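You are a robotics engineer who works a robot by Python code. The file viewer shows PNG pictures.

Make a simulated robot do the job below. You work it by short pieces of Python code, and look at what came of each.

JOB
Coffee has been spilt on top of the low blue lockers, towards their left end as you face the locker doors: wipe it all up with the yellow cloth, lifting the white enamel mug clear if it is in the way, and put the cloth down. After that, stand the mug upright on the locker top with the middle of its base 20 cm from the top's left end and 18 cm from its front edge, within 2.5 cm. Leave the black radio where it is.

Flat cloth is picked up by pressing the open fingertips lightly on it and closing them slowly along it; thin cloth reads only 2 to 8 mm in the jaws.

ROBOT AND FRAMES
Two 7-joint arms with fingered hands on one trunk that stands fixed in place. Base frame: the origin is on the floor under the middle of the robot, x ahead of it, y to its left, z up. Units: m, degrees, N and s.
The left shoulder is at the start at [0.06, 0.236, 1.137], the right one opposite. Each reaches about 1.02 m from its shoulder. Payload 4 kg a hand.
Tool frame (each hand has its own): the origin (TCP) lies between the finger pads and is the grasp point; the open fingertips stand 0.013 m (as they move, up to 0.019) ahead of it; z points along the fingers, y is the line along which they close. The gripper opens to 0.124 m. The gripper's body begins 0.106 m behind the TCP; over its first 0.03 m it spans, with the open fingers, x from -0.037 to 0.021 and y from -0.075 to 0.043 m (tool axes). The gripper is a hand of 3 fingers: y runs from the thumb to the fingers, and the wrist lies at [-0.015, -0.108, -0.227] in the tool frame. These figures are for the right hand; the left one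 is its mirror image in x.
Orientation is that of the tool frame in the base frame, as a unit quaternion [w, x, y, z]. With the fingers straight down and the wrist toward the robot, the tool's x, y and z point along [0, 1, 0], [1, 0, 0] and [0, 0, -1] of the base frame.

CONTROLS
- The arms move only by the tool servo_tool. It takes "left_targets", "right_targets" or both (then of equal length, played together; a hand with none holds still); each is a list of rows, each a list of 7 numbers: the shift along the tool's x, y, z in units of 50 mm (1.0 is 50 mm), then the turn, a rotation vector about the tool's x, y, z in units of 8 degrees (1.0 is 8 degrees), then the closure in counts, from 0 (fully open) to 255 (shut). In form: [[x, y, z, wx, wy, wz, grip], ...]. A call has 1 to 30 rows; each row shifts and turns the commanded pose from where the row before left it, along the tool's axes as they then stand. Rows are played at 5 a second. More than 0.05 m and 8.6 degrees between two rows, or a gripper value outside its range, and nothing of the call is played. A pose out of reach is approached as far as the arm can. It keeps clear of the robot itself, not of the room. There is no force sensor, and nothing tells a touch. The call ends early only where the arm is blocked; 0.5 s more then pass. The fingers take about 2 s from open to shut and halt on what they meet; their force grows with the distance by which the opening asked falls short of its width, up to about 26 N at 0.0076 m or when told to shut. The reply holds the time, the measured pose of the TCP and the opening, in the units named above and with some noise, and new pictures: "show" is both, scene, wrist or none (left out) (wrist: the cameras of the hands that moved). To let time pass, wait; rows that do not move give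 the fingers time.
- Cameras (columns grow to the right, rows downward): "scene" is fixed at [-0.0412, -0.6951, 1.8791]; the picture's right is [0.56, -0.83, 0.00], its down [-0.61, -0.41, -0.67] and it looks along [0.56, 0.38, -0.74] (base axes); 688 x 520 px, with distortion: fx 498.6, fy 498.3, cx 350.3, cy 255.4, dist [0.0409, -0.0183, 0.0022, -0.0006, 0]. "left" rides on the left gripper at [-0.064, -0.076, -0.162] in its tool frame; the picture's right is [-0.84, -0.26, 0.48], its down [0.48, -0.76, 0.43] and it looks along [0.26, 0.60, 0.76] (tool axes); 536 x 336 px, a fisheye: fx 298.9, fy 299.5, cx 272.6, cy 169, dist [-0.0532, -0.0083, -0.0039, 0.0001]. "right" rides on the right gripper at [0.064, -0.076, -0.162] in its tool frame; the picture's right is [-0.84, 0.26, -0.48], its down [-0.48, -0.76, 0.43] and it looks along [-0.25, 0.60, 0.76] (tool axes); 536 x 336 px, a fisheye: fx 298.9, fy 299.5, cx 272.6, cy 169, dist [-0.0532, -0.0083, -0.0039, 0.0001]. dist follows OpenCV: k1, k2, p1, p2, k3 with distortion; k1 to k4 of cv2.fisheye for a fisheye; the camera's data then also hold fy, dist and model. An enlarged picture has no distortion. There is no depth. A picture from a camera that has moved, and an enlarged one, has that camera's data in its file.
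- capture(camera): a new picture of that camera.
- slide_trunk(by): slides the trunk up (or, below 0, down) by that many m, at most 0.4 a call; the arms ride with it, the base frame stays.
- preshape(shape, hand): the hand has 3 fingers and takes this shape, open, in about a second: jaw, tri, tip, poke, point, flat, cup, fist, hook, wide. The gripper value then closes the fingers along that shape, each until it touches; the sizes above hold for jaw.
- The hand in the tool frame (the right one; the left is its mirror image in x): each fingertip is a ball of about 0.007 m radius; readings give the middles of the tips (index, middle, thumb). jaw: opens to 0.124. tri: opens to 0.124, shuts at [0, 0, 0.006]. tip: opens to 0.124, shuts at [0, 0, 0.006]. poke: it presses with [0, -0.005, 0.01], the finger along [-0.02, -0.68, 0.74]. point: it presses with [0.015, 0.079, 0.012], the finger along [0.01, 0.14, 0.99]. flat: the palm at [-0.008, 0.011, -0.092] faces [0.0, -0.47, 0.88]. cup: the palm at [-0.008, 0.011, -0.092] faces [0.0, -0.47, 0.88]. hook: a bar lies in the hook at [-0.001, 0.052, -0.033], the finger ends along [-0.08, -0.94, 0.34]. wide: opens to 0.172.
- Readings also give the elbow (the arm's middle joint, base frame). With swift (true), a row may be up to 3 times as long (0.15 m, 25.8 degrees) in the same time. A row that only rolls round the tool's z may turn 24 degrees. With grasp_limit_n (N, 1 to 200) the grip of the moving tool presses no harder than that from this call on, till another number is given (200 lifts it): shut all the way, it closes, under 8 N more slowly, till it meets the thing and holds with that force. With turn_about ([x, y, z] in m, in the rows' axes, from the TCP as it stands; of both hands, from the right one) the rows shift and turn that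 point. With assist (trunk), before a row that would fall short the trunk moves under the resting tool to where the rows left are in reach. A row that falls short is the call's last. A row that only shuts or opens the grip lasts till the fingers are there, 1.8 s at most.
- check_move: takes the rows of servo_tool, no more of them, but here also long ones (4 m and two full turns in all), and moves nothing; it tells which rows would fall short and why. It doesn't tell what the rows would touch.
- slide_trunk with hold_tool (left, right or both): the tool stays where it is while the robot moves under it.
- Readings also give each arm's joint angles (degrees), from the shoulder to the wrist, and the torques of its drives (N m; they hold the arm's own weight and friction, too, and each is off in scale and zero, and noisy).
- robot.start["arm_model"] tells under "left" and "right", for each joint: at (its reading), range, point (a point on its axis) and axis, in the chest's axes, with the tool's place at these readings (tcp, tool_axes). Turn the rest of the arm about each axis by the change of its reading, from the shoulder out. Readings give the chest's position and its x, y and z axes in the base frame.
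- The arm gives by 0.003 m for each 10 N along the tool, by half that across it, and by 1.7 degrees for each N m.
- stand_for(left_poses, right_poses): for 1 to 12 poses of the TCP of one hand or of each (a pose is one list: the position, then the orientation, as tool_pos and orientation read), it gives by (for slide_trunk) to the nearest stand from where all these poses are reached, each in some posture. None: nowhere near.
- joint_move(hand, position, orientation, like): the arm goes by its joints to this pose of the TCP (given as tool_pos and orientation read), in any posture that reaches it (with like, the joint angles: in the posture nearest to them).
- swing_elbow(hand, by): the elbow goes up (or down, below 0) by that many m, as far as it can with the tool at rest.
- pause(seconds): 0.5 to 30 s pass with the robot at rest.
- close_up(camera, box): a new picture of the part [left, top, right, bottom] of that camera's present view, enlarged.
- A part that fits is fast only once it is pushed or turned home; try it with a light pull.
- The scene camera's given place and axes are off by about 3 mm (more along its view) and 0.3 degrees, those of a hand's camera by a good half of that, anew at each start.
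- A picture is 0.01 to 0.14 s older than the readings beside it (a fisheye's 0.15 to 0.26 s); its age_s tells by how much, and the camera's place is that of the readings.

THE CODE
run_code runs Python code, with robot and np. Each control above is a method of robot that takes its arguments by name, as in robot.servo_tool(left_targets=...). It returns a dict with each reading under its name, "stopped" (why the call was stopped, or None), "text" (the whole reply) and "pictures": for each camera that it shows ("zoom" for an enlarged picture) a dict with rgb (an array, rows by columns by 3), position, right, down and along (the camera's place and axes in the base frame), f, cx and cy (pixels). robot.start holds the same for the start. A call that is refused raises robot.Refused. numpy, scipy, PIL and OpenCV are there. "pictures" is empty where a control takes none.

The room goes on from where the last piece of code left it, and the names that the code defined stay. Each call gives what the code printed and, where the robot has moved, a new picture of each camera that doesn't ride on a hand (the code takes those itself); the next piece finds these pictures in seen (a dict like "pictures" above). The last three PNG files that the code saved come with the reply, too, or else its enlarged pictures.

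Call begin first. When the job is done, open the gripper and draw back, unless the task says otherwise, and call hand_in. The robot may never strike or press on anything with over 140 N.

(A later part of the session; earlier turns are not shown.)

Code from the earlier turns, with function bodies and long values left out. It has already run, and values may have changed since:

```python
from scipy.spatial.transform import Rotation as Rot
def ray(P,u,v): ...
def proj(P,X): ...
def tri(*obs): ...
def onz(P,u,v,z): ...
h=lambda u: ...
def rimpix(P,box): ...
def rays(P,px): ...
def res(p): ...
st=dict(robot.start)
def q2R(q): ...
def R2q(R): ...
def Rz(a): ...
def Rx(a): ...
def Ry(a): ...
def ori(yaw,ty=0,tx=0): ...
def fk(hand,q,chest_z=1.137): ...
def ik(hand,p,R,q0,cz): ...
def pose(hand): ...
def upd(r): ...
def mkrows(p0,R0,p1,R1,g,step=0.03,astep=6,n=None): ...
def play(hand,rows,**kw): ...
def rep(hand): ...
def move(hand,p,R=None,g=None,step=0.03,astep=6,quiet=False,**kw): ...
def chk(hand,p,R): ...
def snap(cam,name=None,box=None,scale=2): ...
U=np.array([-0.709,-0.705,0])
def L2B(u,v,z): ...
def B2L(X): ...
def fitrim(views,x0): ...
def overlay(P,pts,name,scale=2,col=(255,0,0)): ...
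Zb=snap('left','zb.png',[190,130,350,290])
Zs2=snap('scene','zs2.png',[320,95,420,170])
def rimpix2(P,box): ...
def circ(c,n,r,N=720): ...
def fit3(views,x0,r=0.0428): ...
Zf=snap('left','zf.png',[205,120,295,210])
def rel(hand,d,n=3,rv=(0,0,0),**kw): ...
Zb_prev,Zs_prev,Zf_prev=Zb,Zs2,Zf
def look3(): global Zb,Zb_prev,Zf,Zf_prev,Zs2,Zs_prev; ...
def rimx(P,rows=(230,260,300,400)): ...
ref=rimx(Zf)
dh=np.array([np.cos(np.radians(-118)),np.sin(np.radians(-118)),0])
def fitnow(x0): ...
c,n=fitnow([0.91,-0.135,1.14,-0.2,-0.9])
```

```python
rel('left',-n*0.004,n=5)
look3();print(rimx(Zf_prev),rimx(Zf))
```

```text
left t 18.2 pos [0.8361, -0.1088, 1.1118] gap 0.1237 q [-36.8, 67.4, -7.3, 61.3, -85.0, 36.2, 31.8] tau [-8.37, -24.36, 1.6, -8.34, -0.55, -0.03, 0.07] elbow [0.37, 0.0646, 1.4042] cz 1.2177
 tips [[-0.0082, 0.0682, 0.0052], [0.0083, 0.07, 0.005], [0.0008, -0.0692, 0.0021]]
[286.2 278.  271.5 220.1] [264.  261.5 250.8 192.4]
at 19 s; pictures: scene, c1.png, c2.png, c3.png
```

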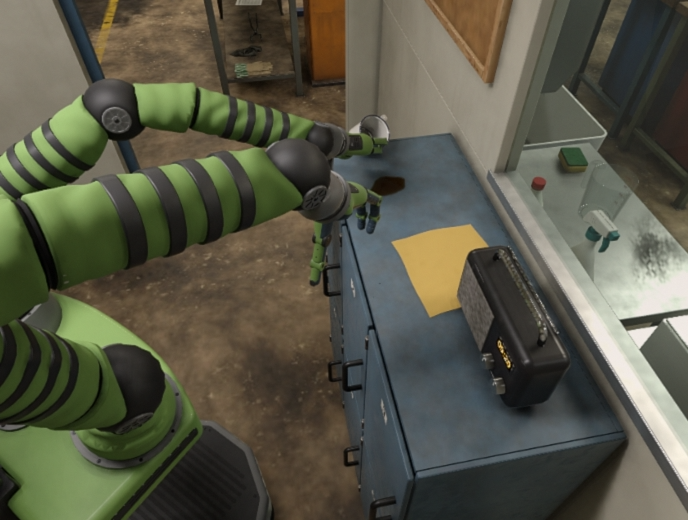

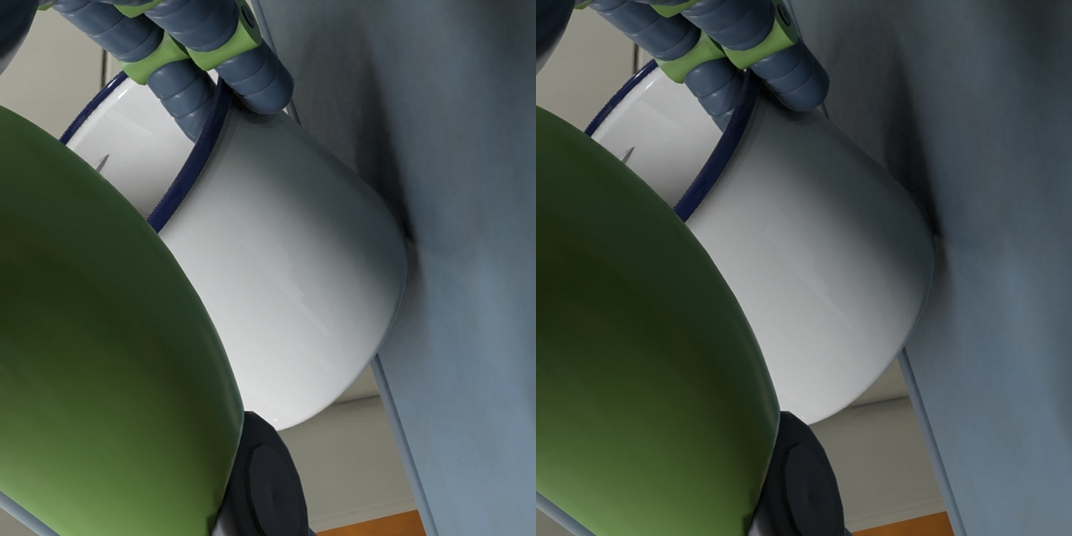

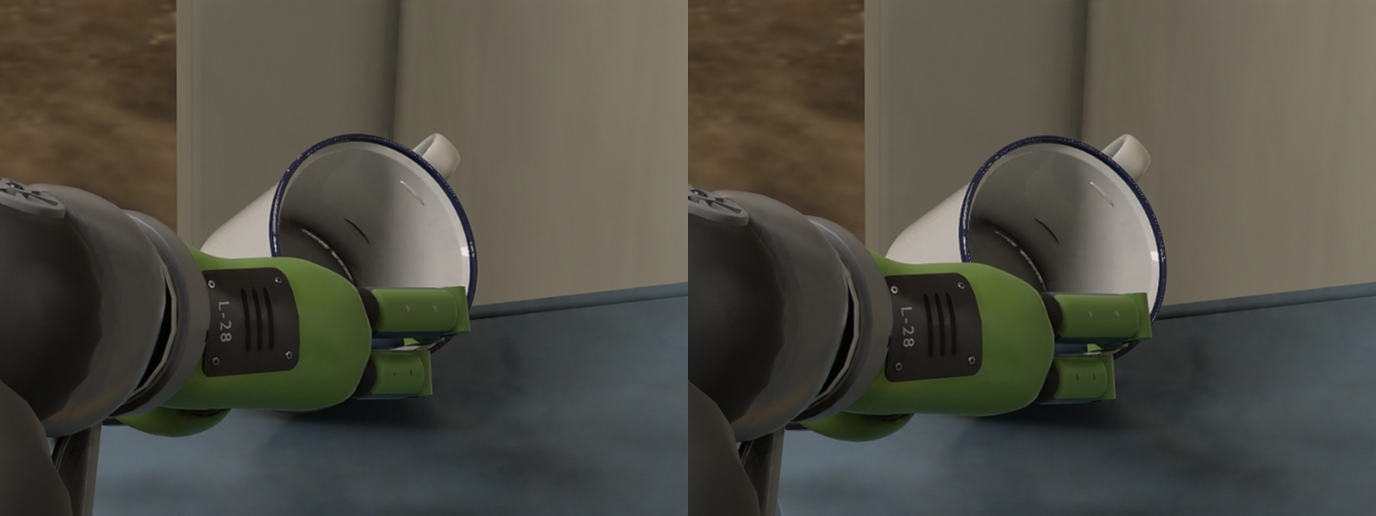

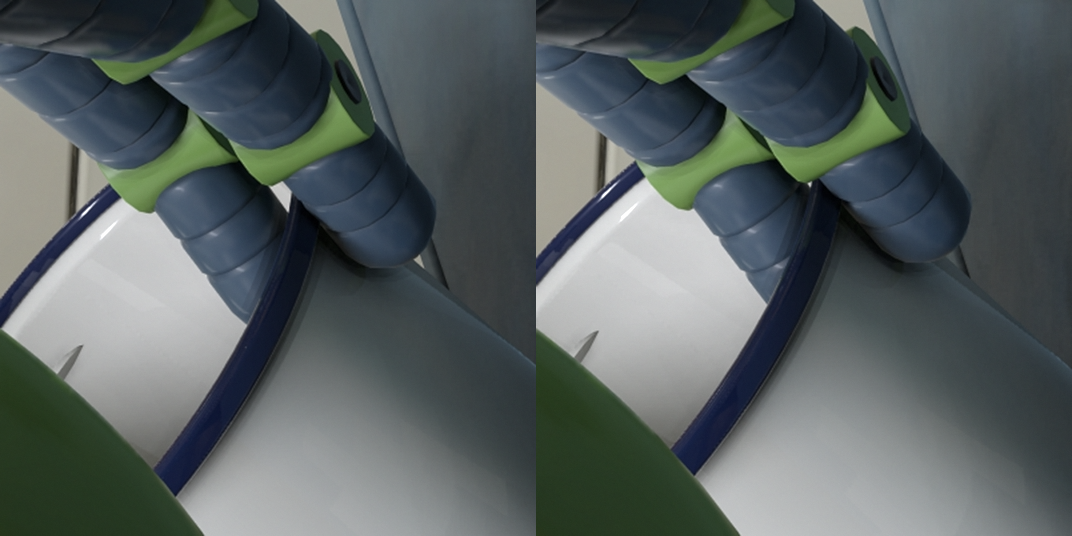

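```python
Pc=L2B(0.0368,0.102,1.062)
def raise_step(deg,inw):
    global n
    a=np.cross(n,[0,0,1.]);a/=np.linalg.norm(a)
    Rr=Rot.from_rotvec(a*np.radians(deg)).as_matrix()
    p0,R0=pose('left');n=Rr@n
    d=Pc+Rr@(p0-Pc)-p0-n*inw
    rel('left',d,n=6,rv=a*deg)
    upd(robot.pause(seconds=0.5))
    x=rimx(snap('left',None,[205,120,295,210]));print(x,'tilt',np.degrees(np.arccos(n[2])));return x
x=raise_step(5,0.0015)
if np.nanmean(x[:2])<270: x=raise_step(5,0.0015)
look3()
```

```text
left t 20.4 pos [0.8371, -0.1025, 1.1124] gap 0.1233 q [-35.0, 65.4, -6.1, 62.9, -83.9, 33.2, 33.1] tau [-8.13, -25.14, 2.8, -8.34, -0.4, -0.14, 0.05] elbow [0.37, 0.0803, 1.4117] cz 1.2177
 tips [[-0.0076, 0.0683, 0.0049], [0.0083, 0.07, 0.005], [0.0008, -0.0692, 0.0021]]
[  nan 258.1 248.2 189.2] tilt 38.77777687738335
left t 22.7 pos [0.8385, -0.0968, 1.1118] gap 0.1222 q [-33.2, 63.6, -5.1, 64.5, -82.8, 30.0, 34.7] tau [-8.28, -25.11, 3.28, -8.37, -0.26, -0.12, 0.01] elbow [0.3753, 0.0955, 1.4185] cz 1.2177
 tips [[-0.0069, 0.0689, 0.0041], [0.0083, 0.07, 0.005], [0.0008, -0.0692, 0.0021]]
[259.  254.8 244.  188.6] tilt 33.777776877383346
at 24 s; pictures: scene, c1.png, c2.png, c3.png
```

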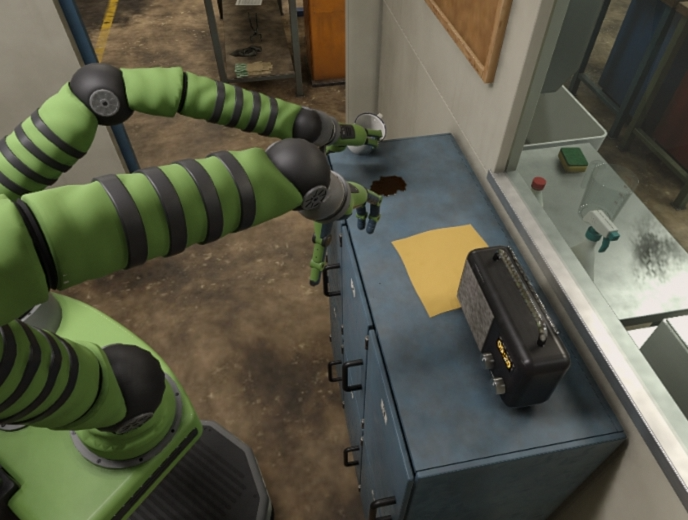

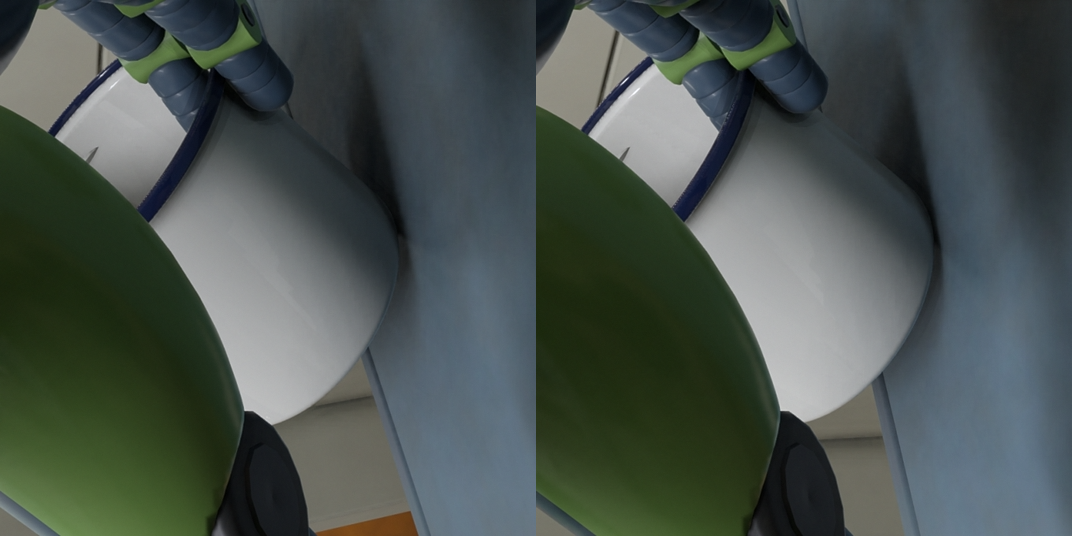

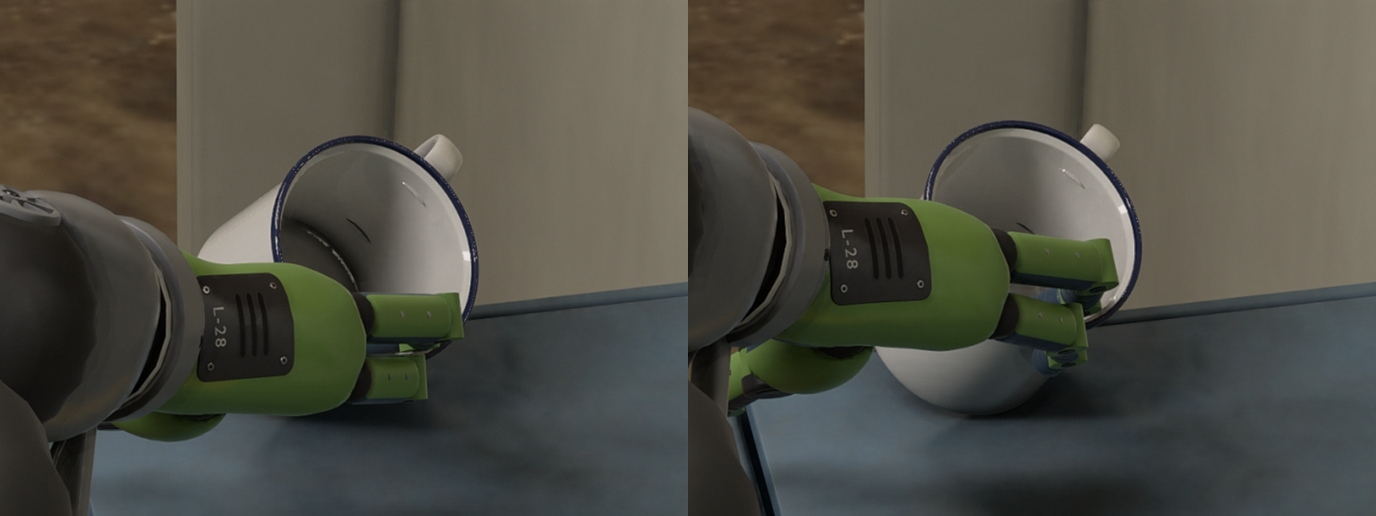

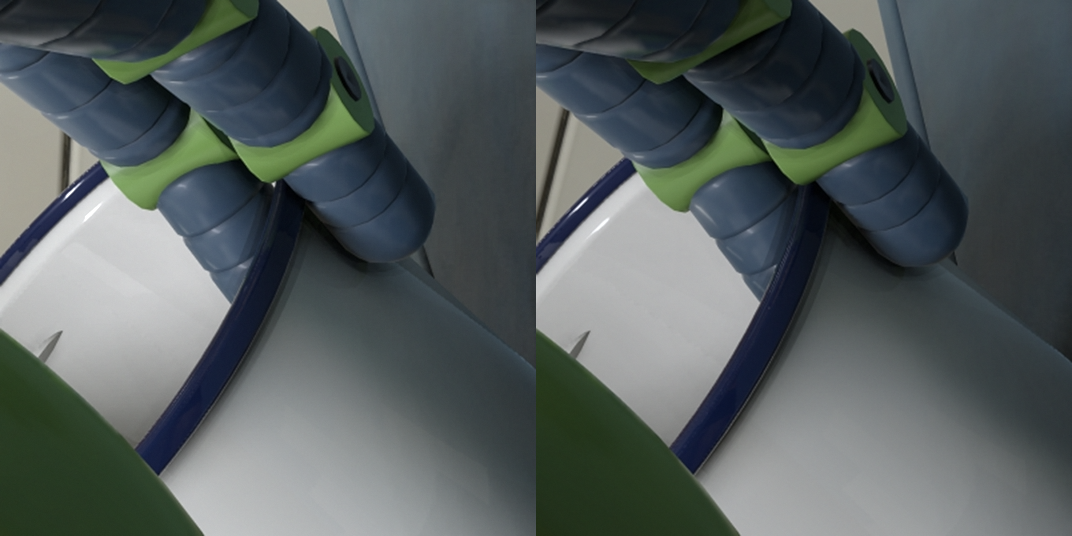

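```python
for i in range(3):
    x=raise_step(5,0.0012)
    if not np.nanmean(x[:2])<266: break
look3()
c,n2=fitnow([0.92,-0.10,1.15,n[0]/n[2],n[1]/n[2]])
```

```text
left t 25.2 pos [0.8401, -0.0945, 1.1124] gap 0.1236 q [-31.4, 62.1, -4.1, 65.7, -81.8, 26.8, 36.4] tau [-8.71, -24.7, 3.41, -8.26, -0.35, -0.27, -0.01] elbow [0.3768, 0.1114, 1.4227] cz 1.2177
 tips [[-0.0079, 0.0696, 0.0046], [0.0083, 0.07, 0.005], [0.0008, -0.0692, 0.0021]]
[263.2 257.  238.4 174.1] tilt 28.777776877383324
left t 27.5 pos [0.8422, -0.0873, 1.1126] gap 0.1236 q [-29.3, 60.4, -3.1, 67.3, -80.7, 23.1, 38.0] tau [-8.69, -24.19, 3.88, -8.75, -0.22, -0.34, -0.01] elbow [0.3808, 0.1245, 1.4281] cz 1.2177
 tips [[-0.0079, 0.0696, 0.0046], [0.0093, 0.0685, 0.0044], [0.0008, -0.0692, 0.0021]]
[259.1 246.8 230.8 169.7] tilt 23.7777768773833
left t 29.8 pos [0.8427, -0.0828, 1.1114] gap 0.1234 q [-26.8, 59.2, -1.6, 68.2, -78.9, 19.8, 38.3] tau [-8.97, -24.0, 3.69, -7.92, -0.21, -0.42, 0.0] elbow [0.3801, 0.1394, 1.4361] cz 1.2177
 tips [[-0.0079, 0.0696, 0.0046], [0.0082, 0.0689, 0.0054], [0.0008, -0.0692, 0.0021]]
[  nan   nan 226.3 173.7] tilt 18.777776877383257
code21:4: RuntimeWarning: Mean of empty slice
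  if not np.nanmean(x[:2])<266: break
1698 692
c [ 0.9248 -0.096   1.1447] n [-0.1016 -0.2728  0.9567] 0.0008990040702451768 tilt 16.923223019223254 az -110.42184407000757 loc [0.0253 0.0975 1.1447] base [0.0044 0.0879 1.0692] contact [0.0366 0.1027 1.0584]
[ 0.8918 -0.1324  1.1172] -0.013017051024557356 0.054863930557636595
[ 0.9    -0.1201  1.1235] -0.011196659015106409 0.03901405436517465
[ 0.7927 -0.0371  1.0962] -0.04905063886956422 0.14445187708506707
at 31 s; pictures: scene, c3.png, o1.png, o2.png
```

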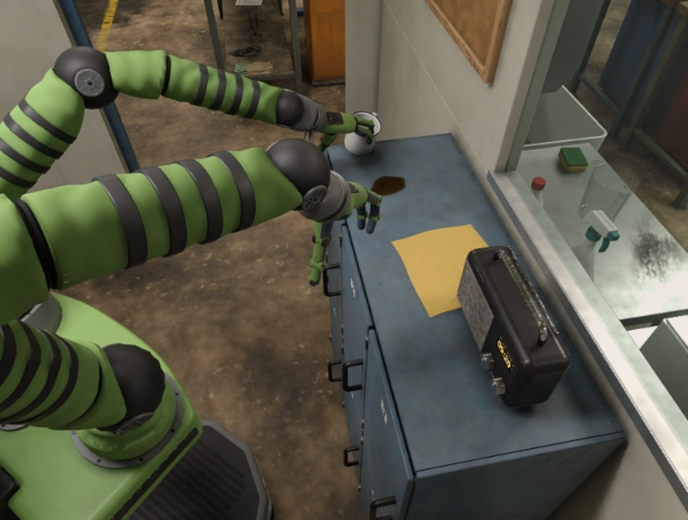

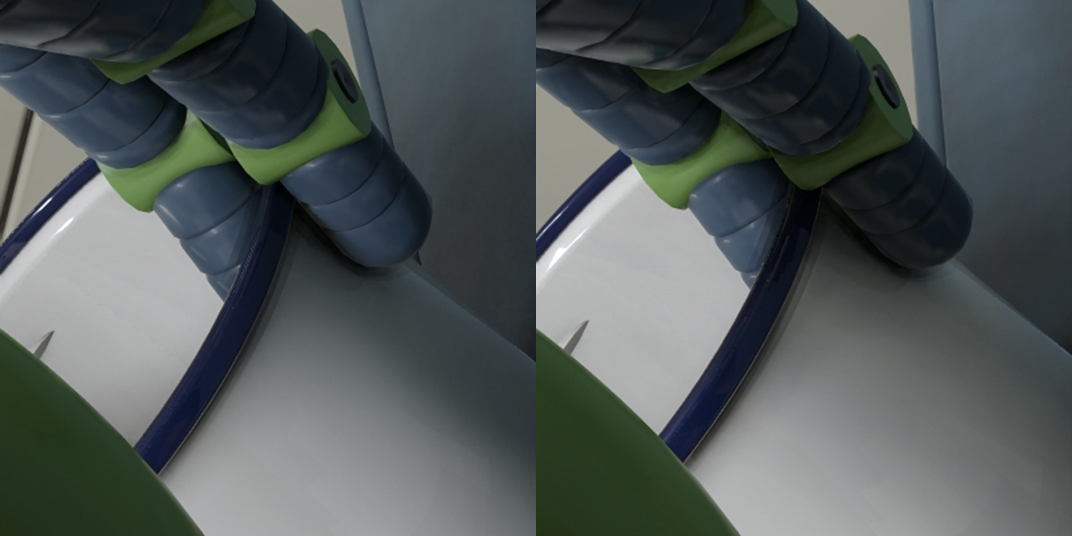

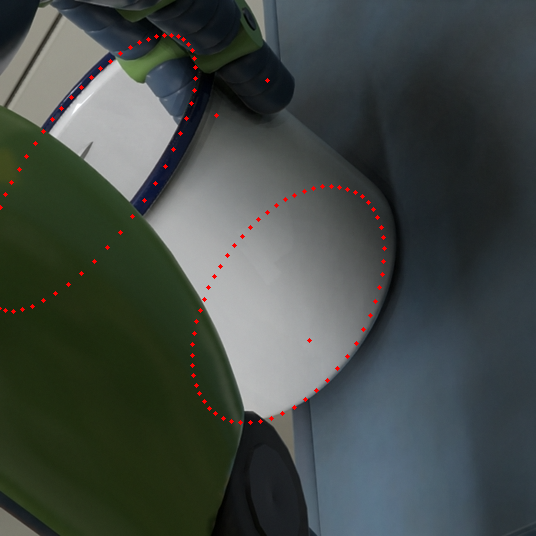

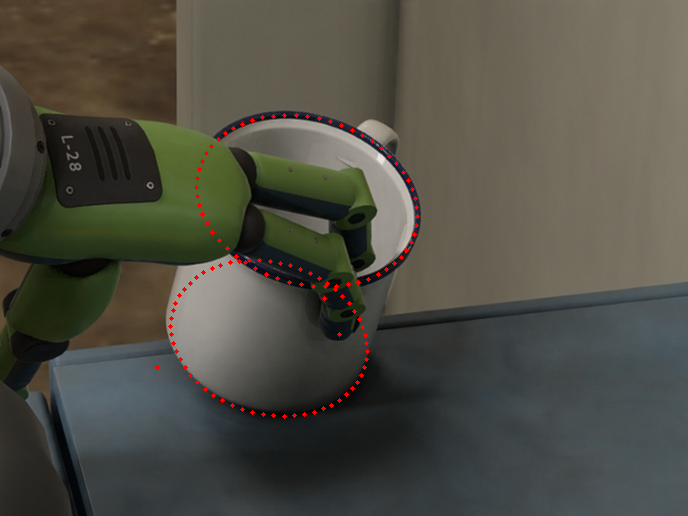

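```python
def rimx(P,rows=(280,300,340,400)):
    px=rimpix2(P,[120,200,380,480]);return np.array([np.mean(px[abs(px[:,1]-r)<6,0]) if (abs(px[:,1]-r)<6).any() else np.nan for r in rows]).round(1)
ref=rimx(Zf);print(ref)
dh=np.array([np.cos(np.radians(-125)),np.sin(np.radians(-125)),0])
for i in range(3):
    rel('left',dh*0.005,n=5)
    upd(robot.pause(seconds=0.5))
    x=rimx(snap('left',None,[205,120,295,210]));print(x)
    if not np.nanmean(x[:2]-ref[:2])<18: break
look3()
c,n2=fitnow([0.92,-0.11,1.145,-0.1,-0.3])
```

```text
[228.4 222.1 206.8 170.3]
left t 32.4 pos [0.8403, -0.0872, 1.1094] gap 0.1237 q [-27.4, 59.2, -2.0, 68.6, -79.2, 20.0, 39.1] tau [-9.32, -24.8, 3.95, -8.09, -0.36, -0.57, 0.08] elbow [0.3795, 0.139, 1.4342] cz 1.2177
 tips [[-0.0079, 0.0696, 0.0046], [0.0082, 0.0689, 0.0054], [0.0008, -0.0692, 0.0021]]
[230.3 229.  212.6 174.4]
left t 34.5 pos [0.8368, -0.091, 1.1106] gap 0.123 q [-28.0, 59.2, -2.3, 68.8, -79.4, 20.1, 39.9] tau [-9.61, -24.52, 3.89, -8.41, -0.32, -0.56, 0.1] elbow [0.3784, 0.1369, 1.4317] cz 1.2177
 tips [[-0.0079, 0.0696, 0.0046], [0.0092, 0.0683, 0.0039], [0.0008, -0.0692, 0.0021]]
[  nan   nan 228.5 195. ]
code22:10: RuntimeWarning: Mean of empty slice
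  if not np.nanmean(x[:2]-ref[:2])<18: break
1647 927
c [ 0.9157 -0.103   1.1452] n [-0.1537 -0.3014  0.941 ] 0.0008464075427888655 tilt 19.777845296672055 az -117.01986888280149 loc [0.0367 0.0961 1.1452] base [0.0113 0.0878 1.0709] contact [0.0444 0.0986 1.0583]
[ 0.8854 -0.1403  1.1175] -0.01018350908581699 0.054544168136147826
[ 0.8951 -0.1289  1.1243] -0.008705177959180702 0.0381619136092136
[ 0.787  -0.0454  1.0957] -0.0441945339379958 0.14279217218229706
at 35 s; pictures: scene, c3.png, o1.png, o2.png
```

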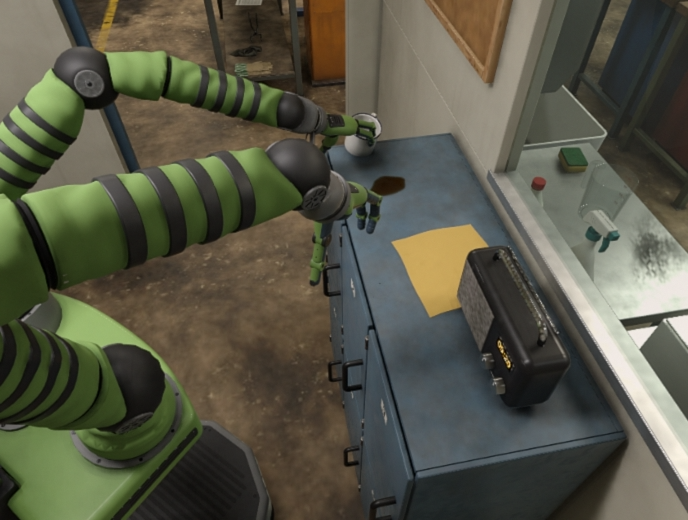

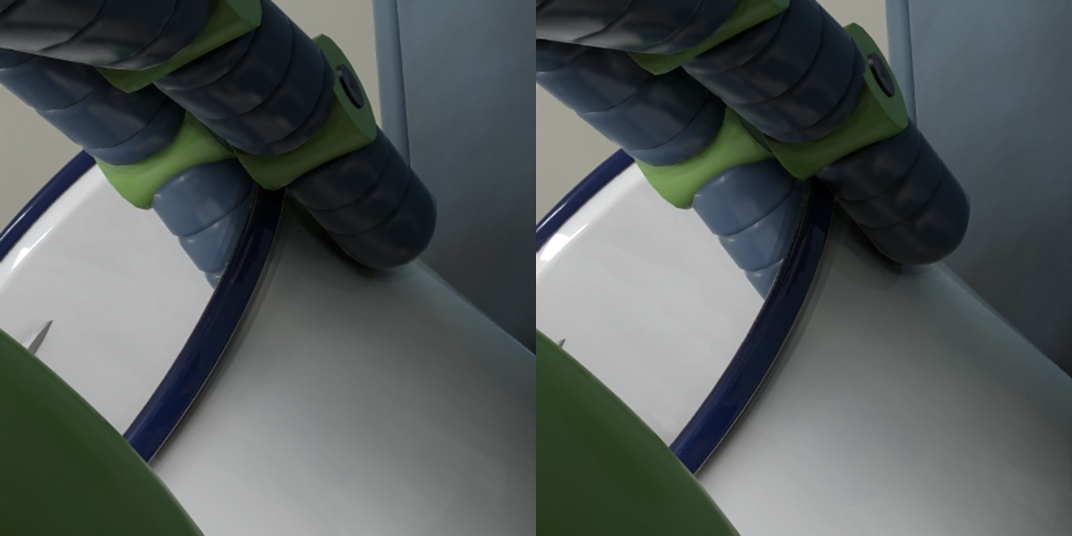

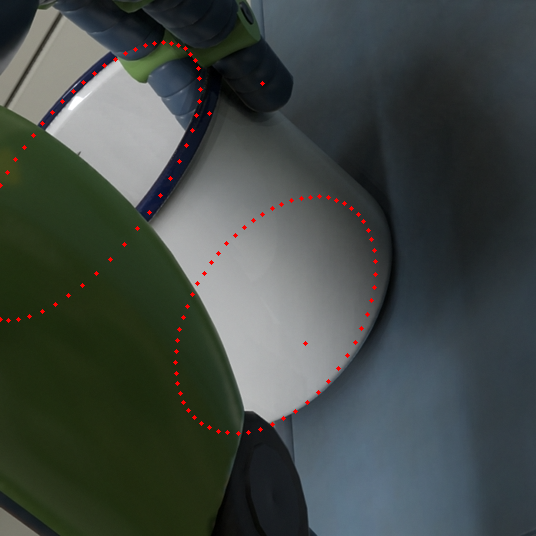

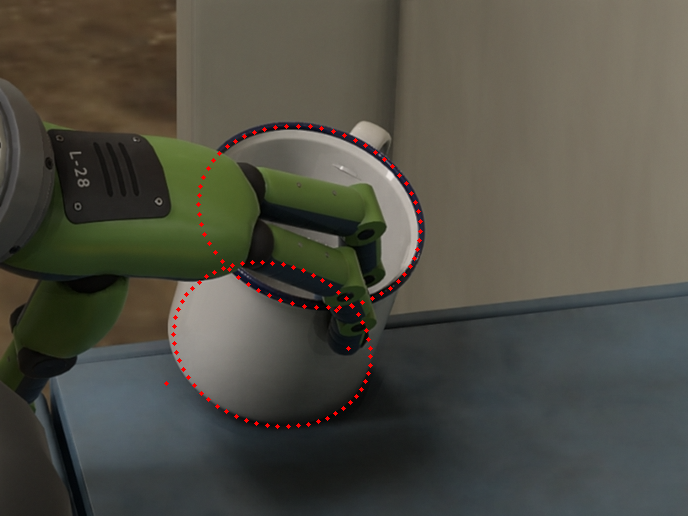

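```python
n=n2.copy();Pc=L2B(0.0444,0.0986,1.062)
raise_step(4,0.001);raise_step(4,0.001)
ref=rimx(snap('left',None,[205,120,295,210]));print(ref)
for i in range(4):
    rel('left',dh*0.005+[0,0,-0.0002],n=5)
    upd(robot.pause(seconds=0.5))
    x=rimx(snap('left',None,[205,120,295,210]));print(x)
    if not np.nanmean(x[2:])<222: break
look3()
c,n2=fitnow([0.91,-0.11,1.145,-0.1,-0.2])
```

```text
left t 37.3 pos [0.839, -0.0861, 1.1099] gap 0.1221 q [-24.8, 58.7, 1.2, 68.2, -75.4, 19.4, 36.0] tau [-8.94, -23.67, 4.86, -8.96, -0.17, -0.69, -0.02] elbow [0.3875, 0.1522, 1.4337] cz 1.2177
 tips [[-0.0076, 0.069, 0.0038], [0.0091, 0.0693, 0.0043], [0.0008, -0.0692, 0.0021]]
[  nan   nan   nan 178.3] tilt 15.777845296672037
left t 39.5 pos [0.8403, -0.0857, 1.1118] gap 0.1236 q [-22.1, 58.4, 4.3, 67.9, -72.4, 18.3, 33.5] tau [-9.42, -24.0, 4.78, -7.44, -0.26, -0.62, 0.04] elbow [0.3945, 0.1649, 1.4267] cz 1.2177
 tips [[-0.0081, 0.069, 0.0044], [0.0094, 0.0703, 0.0056], [0.0008, -0.0692, 0.0021]]
[nan nan nan nan] tilt 11.777845296672007
[nan nan nan nan]
left t 41.5 pos [0.8381, -0.0897, 1.1098] gap 0.1236 q [-22.7, 58.4, 3.7, 68.2, -72.7, 18.3, 34.5] tau [-9.68, -24.25, 4.4, -8.22, -0.27, -0.76, 0.07] elbow [0.3909, 0.1647, 1.43] cz 1.2177
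 tips [[-0.0081, 0.069, 0.0044], [0.0094, 0.068, 0.0046], [0.0008, -0.0692, 0.0021]]
[nan nan nan nan]
code23:9: RuntimeWarning: Mean of empty slice
  if not np.nanmean(x[2:])<222: break
259 786
c [ 0.9164 -0.097   1.1443] n [-0.0978 -0.227   0.969 ] 0.00047811182626857746 tilt 14.310025564791992 az -113.31818913714935 loc [0.032  0.0923 1.1443] base [0.0139 0.085  1.0677] contact [0.0471 0.0984 1.0586]
[ 0.8877 -0.1379  1.1195] -0.011940993805480122 0.0544719380827031
[ 0.8971 -0.1241  1.1238] -0.011856063598460854 0.03722572092861288
[ 0.7871 -0.0461  1.0923] -0.04927147688346924 0.14000792278759056
at 43 s; pictures: scene, c3.png, o1.png, o2.png
```

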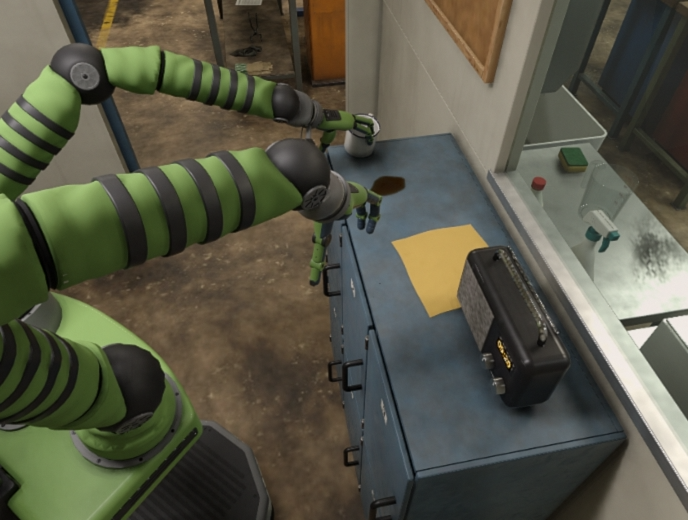

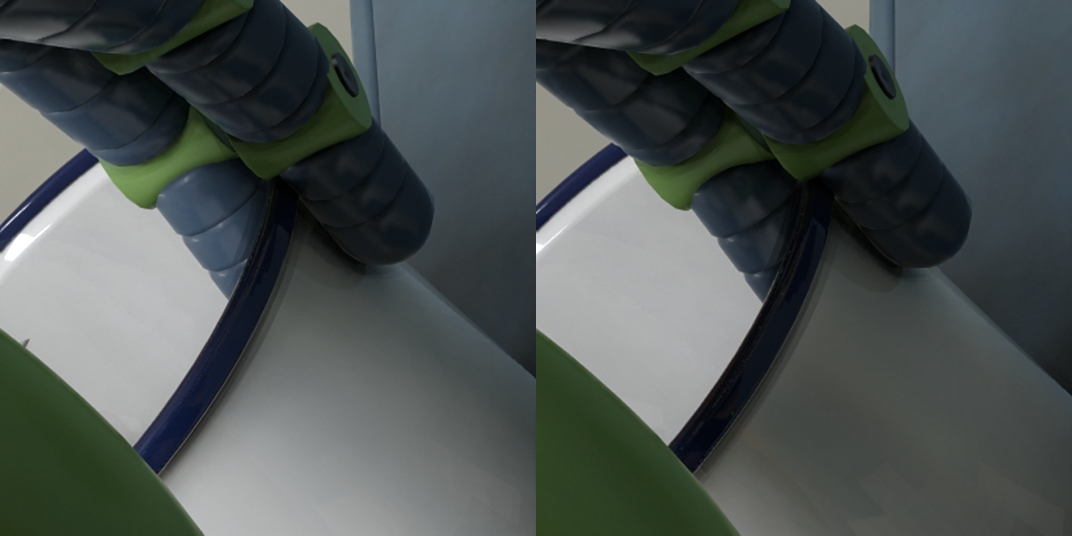

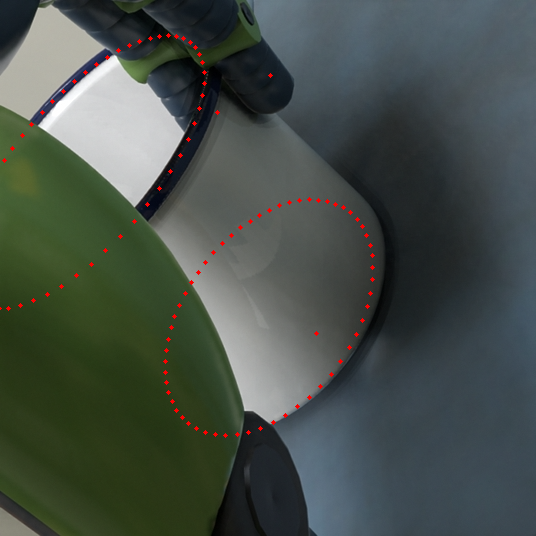

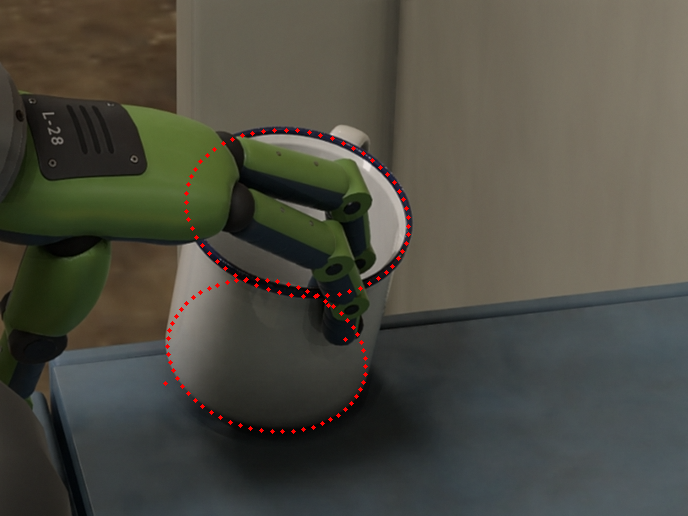

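```python
def rimx(P,rows=(320,340,370,400)):
    g=P['rgb'].astype(float).mean(2);o=[]
    for r in rows:
        l=g[r-2:r+3].mean(0);b=l[130:150].mean();o.append(140+int(np.argmax(l[140:]<0.5*b)))
    return np.array(o)
print(rimx(Zf_prev),rimx(Zf))
ref=rimx(Zf)
dh=np.array([np.cos(np.radians(-130)),np.sin(np.radians(-130)),0])
for i in range(5):
    rel('left',dh*0.005+[0,0,-0.0002],n=5)
    upd(robot.pause(seconds=0.5))
    x=rimx(snap('left',None,[205,120,295,210]));print(x)
    if not np.mean((x-ref)[:2])<18: break
look3()
c,n2=fitnow([0.90,-0.11,1.145,-0.1,-0.2])
```

```text
[219 208 190 169] [219 208 189 168]
left t 44.3 pos [0.8343, -0.092, 1.112] gap 0.1226 q [-23.4, 58.2, 3.2, 68.7, -72.9, 18.3, 35.4] tau [-9.82, -24.27, 5.1, -8.25, -0.27, -0.79, 0.11] elbow [0.3906, 0.1601, 1.4321] cz 1.2177
 tips [[-0.0083, 0.0694, 0.0044], [0.0099, 0.0699, 0.004], [0.0008, -0.0692, 0.0021]]
[221 212 196 179]
left t 46.5 pos [0.8306, -0.0964, 1.1105] gap 0.1235 q [-24.2, 58.2, 2.5, 69.1, -73.4, 18.2, 36.7] tau [-9.93, -23.98, 4.45, -7.64, -0.3, -0.68, 0.08] elbow [0.388, 0.1563, 1.4354] cz 1.2177
 tips [[-0.0077, 0.0689, 0.0052], [0.0088, 0.0688, 0.005], [0.0008, -0.0692, 0.0021]]
[215 205 187 167]
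left t 48.7 pos [0.828, -0.1011, 1.109] gap 0.1231 q [-24.9, 58.2, 2.0, 69.3, -73.7, 18.1, 37.6] tau [-9.44, -23.65, 4.66, -8.38, -0.16, -0.62, 0.09] elbow [0.3808, 0.1546, 1.4341] cz 1.2177
 tips [[-0.0081, 0.0682, 0.0043], [0.0088, 0.0688, 0.005], [0.0008, -0.0692, 0.0021]]
[210 200 184 165]
left t 50.8 pos [0.826, -0.105, 1.1095] gap 0.1225 q [-25.5, 58.2, 1.3, 69.7, -74.1, 18.0, 38.7] tau [-9.77, -23.68, 5.35, -8.67, -0.1, -0.59, -0.05] elbow [0.3843, 0.1499, 1.4347] cz 1.2177
 tips [[-0.0098, 0.0705, 0.0048], [0.0092, 0.0696, 0.0038], [0.0008, -0.0692, 0.0021]]
[204 193 176 157]
left t 52.6 pos [0.8214, -0.1087, 1.1083] gap 0.1234 q [-26.4, 58.1, 0.6, 70.2, -74.6, 17.8, 40.1] tau [-9.66, -24.36, 4.5, -7.71, -0.3, -0.65, 0.05] elbow [0.3819, 0.1469, 1.4368] cz 1.2177
 tips [[-0.0098, 0.0705, 0.0048], [0.0093, 0.0691, 0.0043], [0.0008, -0.0692, 0.0021]]
[201 190 172 152]
521 858
c [ 0.907  -0.1183  1.1402] n [-0.1299 -0.1564  0.9791] 0.0007693693696459508 tilt 11.728660011376125 az -129.70517572812275 loc [0.0536 0.1007 1.1402] base [0.0377 0.0992 1.0629] contact [0.0737 0.1026 1.0553]
[ 0.8709 -0.1593  1.1166] -0.01205322898924098 0.05830107710681288
[ 0.8793 -0.1442  1.1222] -0.009977204147219403 0.04077737233570818
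[ 0.7702 -0.0653  1.0911] -0.03858114511946444 0.14984235163446666
at 54 s; pictures: scene, c3.png, o1.png, o2.png
```

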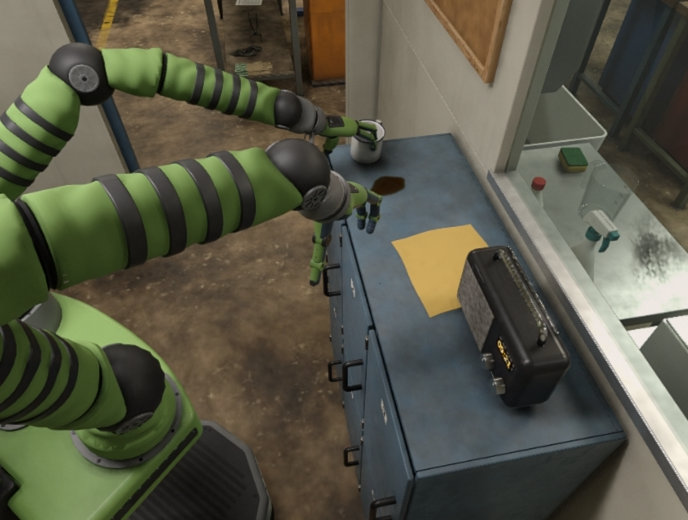

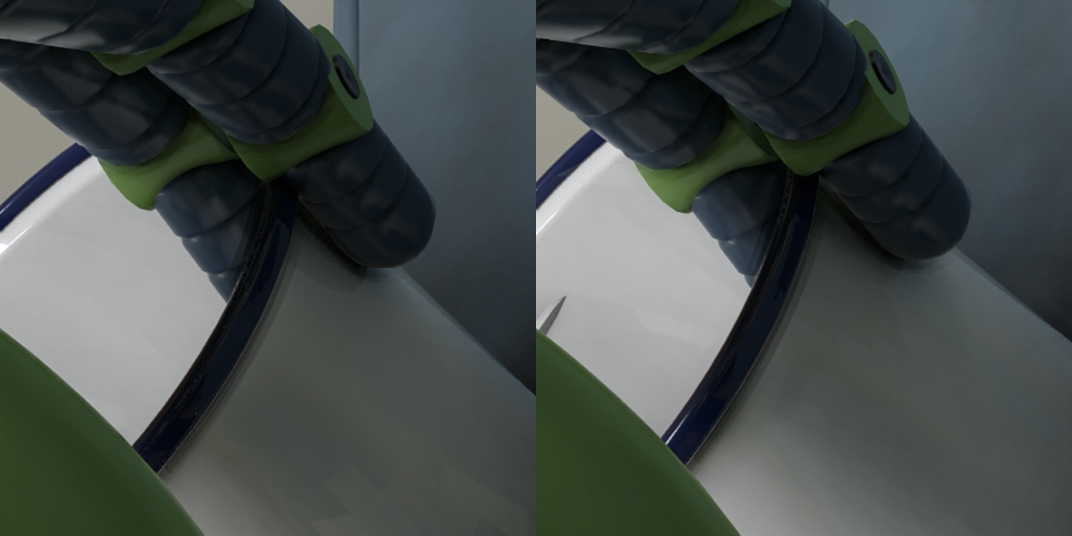

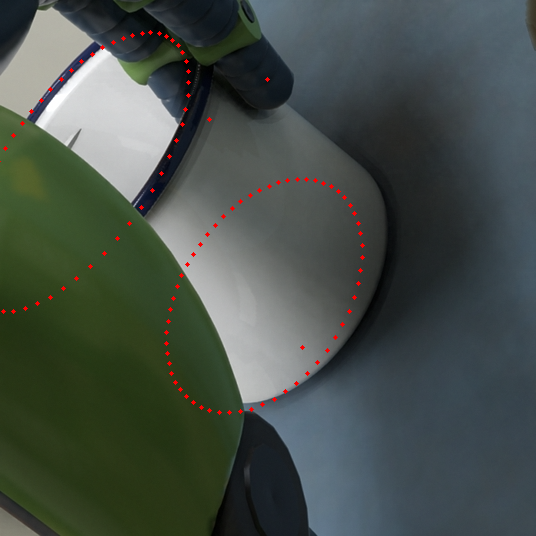

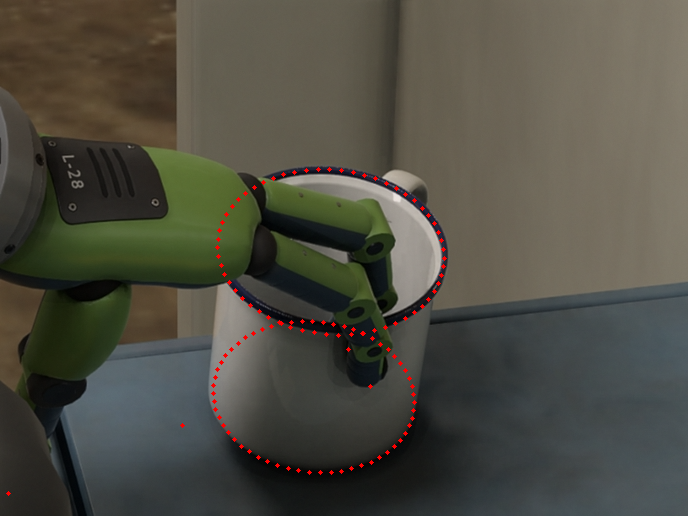

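```python
dh=U.copy()
for i in range(6):
    rel('left',dh*0.005,n=4)
    upd(robot.pause(seconds=0.5))
    x=rimx(snap('left',None,[205,120,295,210]));print(x)
    if not np.mean((x-ref)[:2])<15: break
look3()
c,n2=fitnow([0.885,-0.135,1.145,-0.1,-0.2])
```

```text
left t 55.2 pos [0.8173, -0.1139, 1.111] gap 0.1235 q [-27.1, 58.0, 0.2, 70.6, -74.9, 17.9, 41.0] tau [-9.29, -23.42, 4.27, -7.92, -0.23, -0.51, 0.07] elbow [0.3786, 0.1431, 1.442] cz 1.2177
 tips [[-0.008, 0.0684, 0.0051], [0.0096, 0.0692, 0.0054], [0.0008, -0.0692, 0.0021]]
[202 192 177 160]
left t 57.1 pos [0.8142, -0.1168, 1.1084] gap 0.1231 q [-27.7, 57.9, -0.4, 71.0, -75.3, 17.8, 42.0] tau [-9.35, -23.87, 3.74, -8.36, -0.33, -0.61, 0.11] elbow [0.3743, 0.1395, 1.4409] cz 1.2177
 tips [[-0.008, 0.0684, 0.0051], [0.0096, 0.0692, 0.0054], [0.0008, -0.0692, 0.0021]]
[196 185 168 149]
left t 59.1 pos [0.8102, -0.1207, 1.1094] gap 0.1235 q [-28.6, 57.8, -1.2, 71.6, -75.9, 17.6, 43.4] tau [-9.13, -24.24, 3.99, -8.2, -0.29, -0.71, 0.07] elbow [0.3735, 0.139, 1.4462] cz 1.2177
 tips [[-0.0077, 0.0701, 0.0057], [0.0086, 0.0685, 0.0043], [0.0008, -0.0692, 0.0021]]
[190 179 160 141]
left t 61.0 pos [0.8061, -0.1235, 1.1098] gap 0.1235 q [-29.2, 57.8, -1.5, 71.8, -76.1, 17.7, 44.2] tau [-9.33, -23.62, 3.74, -8.48, -0.3, -0.65, 0.03] elbow [0.3711, 0.1343, 1.4446] cz 1.2177
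 tips [[-0.0079, 0.0696, 0.0051], [0.0089, 0.0689, 0.0053], [0.0008, -0.0692, 0.0021]]
[194 183 167 149]
left t 62.7 pos [0.8032, -0.128, 1.1095] gap 0.1236 q [-29.0, 57.7, -0.6, 72.4, -78.2, 18.4, 46.0] tau [-9.39, -23.91, 4.15, -8.22, -0.32, -0.59, 0.04] elbow [0.3738, 0.1339, 1.4449] cz 1.2178
 tips [[-0.0073, 0.0685, 0.0049], [0.0089, 0.0689, 0.0053], [0.0008, -0.0692, 0.0021]]
[191 180 161 142]
left t 64.7 pos [0.7988, -0.1313, 1.1098] gap 0.1231 q [-29.8, 57.6, -1.2, 72.9, -78.8, 18.3, 47.3] tau [-8.79, -23.8, 4.22, -8.47, -0.12, -0.45, 0.0] elbow [0.3705, 0.1312, 1.4476] cz 1.2178
 tips [[-0.0073, 0.0685, 0.0049], [0.0089, 0.0689, 0.0053], [0.0008, -0.0692, 0.0021]]
[188 176 157 148]
884 882
c [ 0.8884 -0.1431  1.1405] n [-0.1224 -0.1515  0.9808] 0.0007892702050044539 tilt 11.23311661826898 az -128.94137783627897 loc [0.0843 0.1052 1.1405] base [0.069  0.1036 1.063 ] contact [0.1051 0.1075 1.0558]
[ 0.8484 -0.1786  1.1187] -0.011133965569625457 0.05665476407308668
[ 0.8575 -0.1664  1.1234] -0.009494500460695185 0.04124012625632234
[ 0.7477 -0.088   1.0926] -0.03810849815737046 0.15382628188367095
at 66 s; pictures: scene, c3.png, o1.png, o2.png
```

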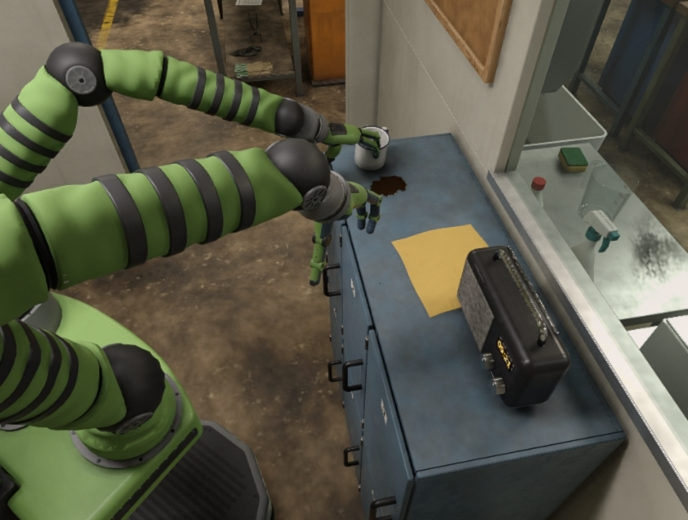

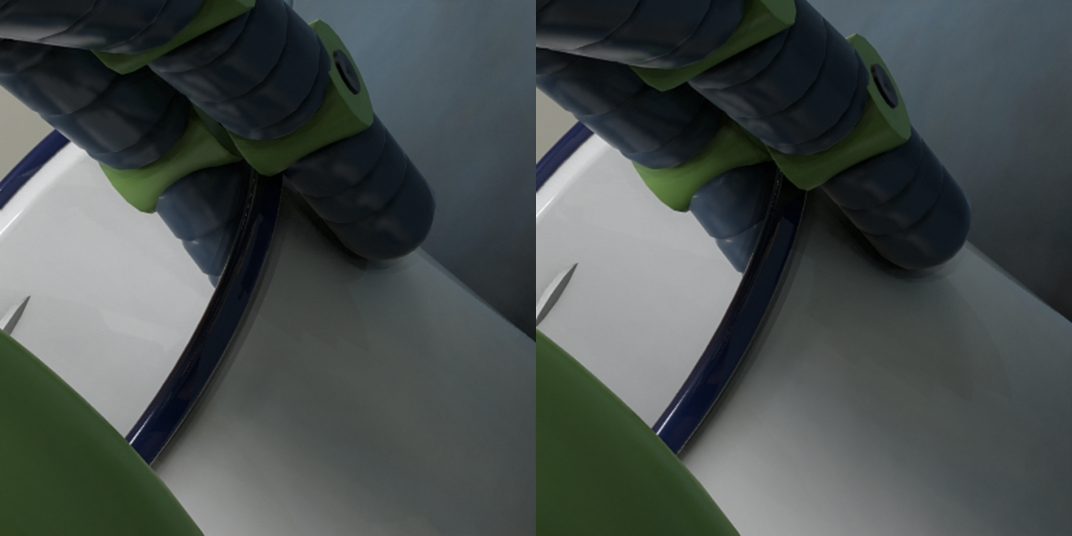

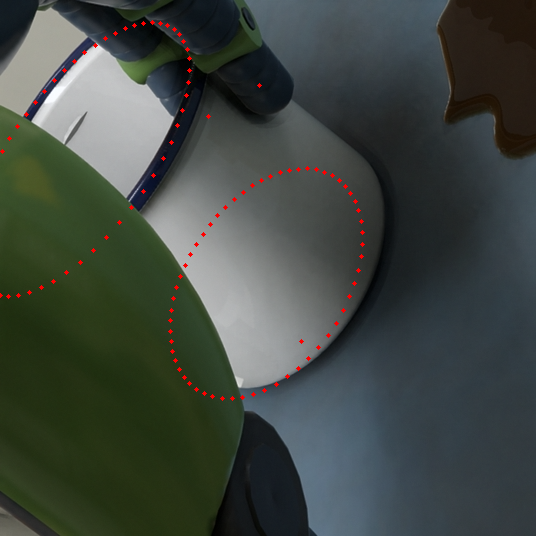

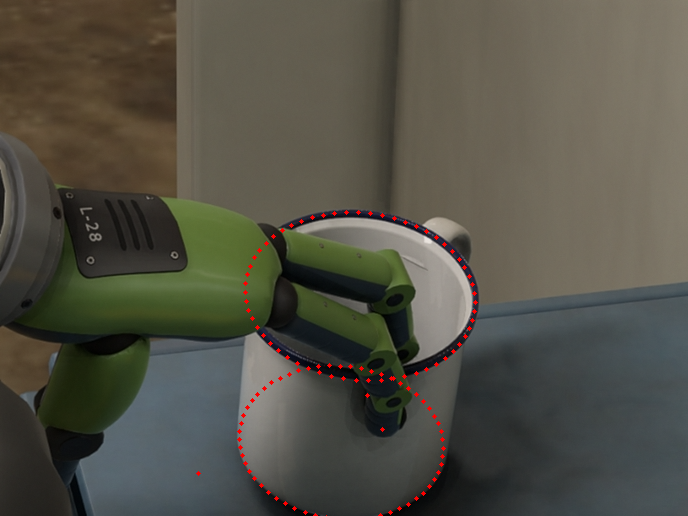

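```python
n=n2.copy();Pc=L2B(0.107,0.107,1.062)
raise_step(4,0);raise_step(4,-0.0005)
Zq=snap('scene','q1.png',[320,100,430,200])
rel('left',[0.0005,0.0005,0.008],n=6)
upd(robot.pause(seconds=0.5))
Zq=snap('scene','q2.png',[320,100,430,200]);snap('left','q3.png',[190,130,350,290]);
```

```text
left t 67.8 pos [0.8026, -0.1291, 1.1107] gap 0.1235 q [-25.9, 57.4, 3.6, 71.6, -73.6, 18.5, 41.4] tau [-8.68, -23.88, 4.68, -7.88, -0.33, -0.65, 0.03] elbow [0.3773, 0.1485, 1.4409] cz 1.2178
 tips [[-0.0073, 0.0685, 0.0049], [0.0086, 0.0689, 0.0054], [0.0008, -0.0692, 0.0021]]
[197 188 173 157] tilt 7.233116618268962
left t 70.8 pos [0.8042, -0.1287, 1.1135] gap 0.1235 q [-21.3, 57.8, 10.0, 69.8, -68.0, 20.4, 33.9] tau [-9.74, -24.27, 6.18, -8.99, -0.17, -0.78, 0.05] elbow [0.3923, 0.1672, 1.4301] cz 1.2178
 tips [[-0.0065, 0.069, 0.0048], [0.0091, 0.0693, 0.0046], [0.0008, -0.0692, 0.0021]]
[208 198 182 164] tilt 3.233116618268907
left t 73.0 pos [0.805, -0.1272, 1.1206] gap 0.1237 q [-21.0, 57.3, 10.9, 69.5, -67.1, 21.3, 32.6] tau [-9.79, -25.02, 6.06, -8.13, -0.34, -1.01, 0.07] elbow [0.3903, 0.1718, 1.4356] cz 1.2178
 tips [[-0.0084, 0.0687, 0.0047], [0.009, 0.0696, 0.0053], [0.0008, -0.0692, 0.0021]]
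at 74 s; pictures: scene, q1.png, q2.png, q3.png
```

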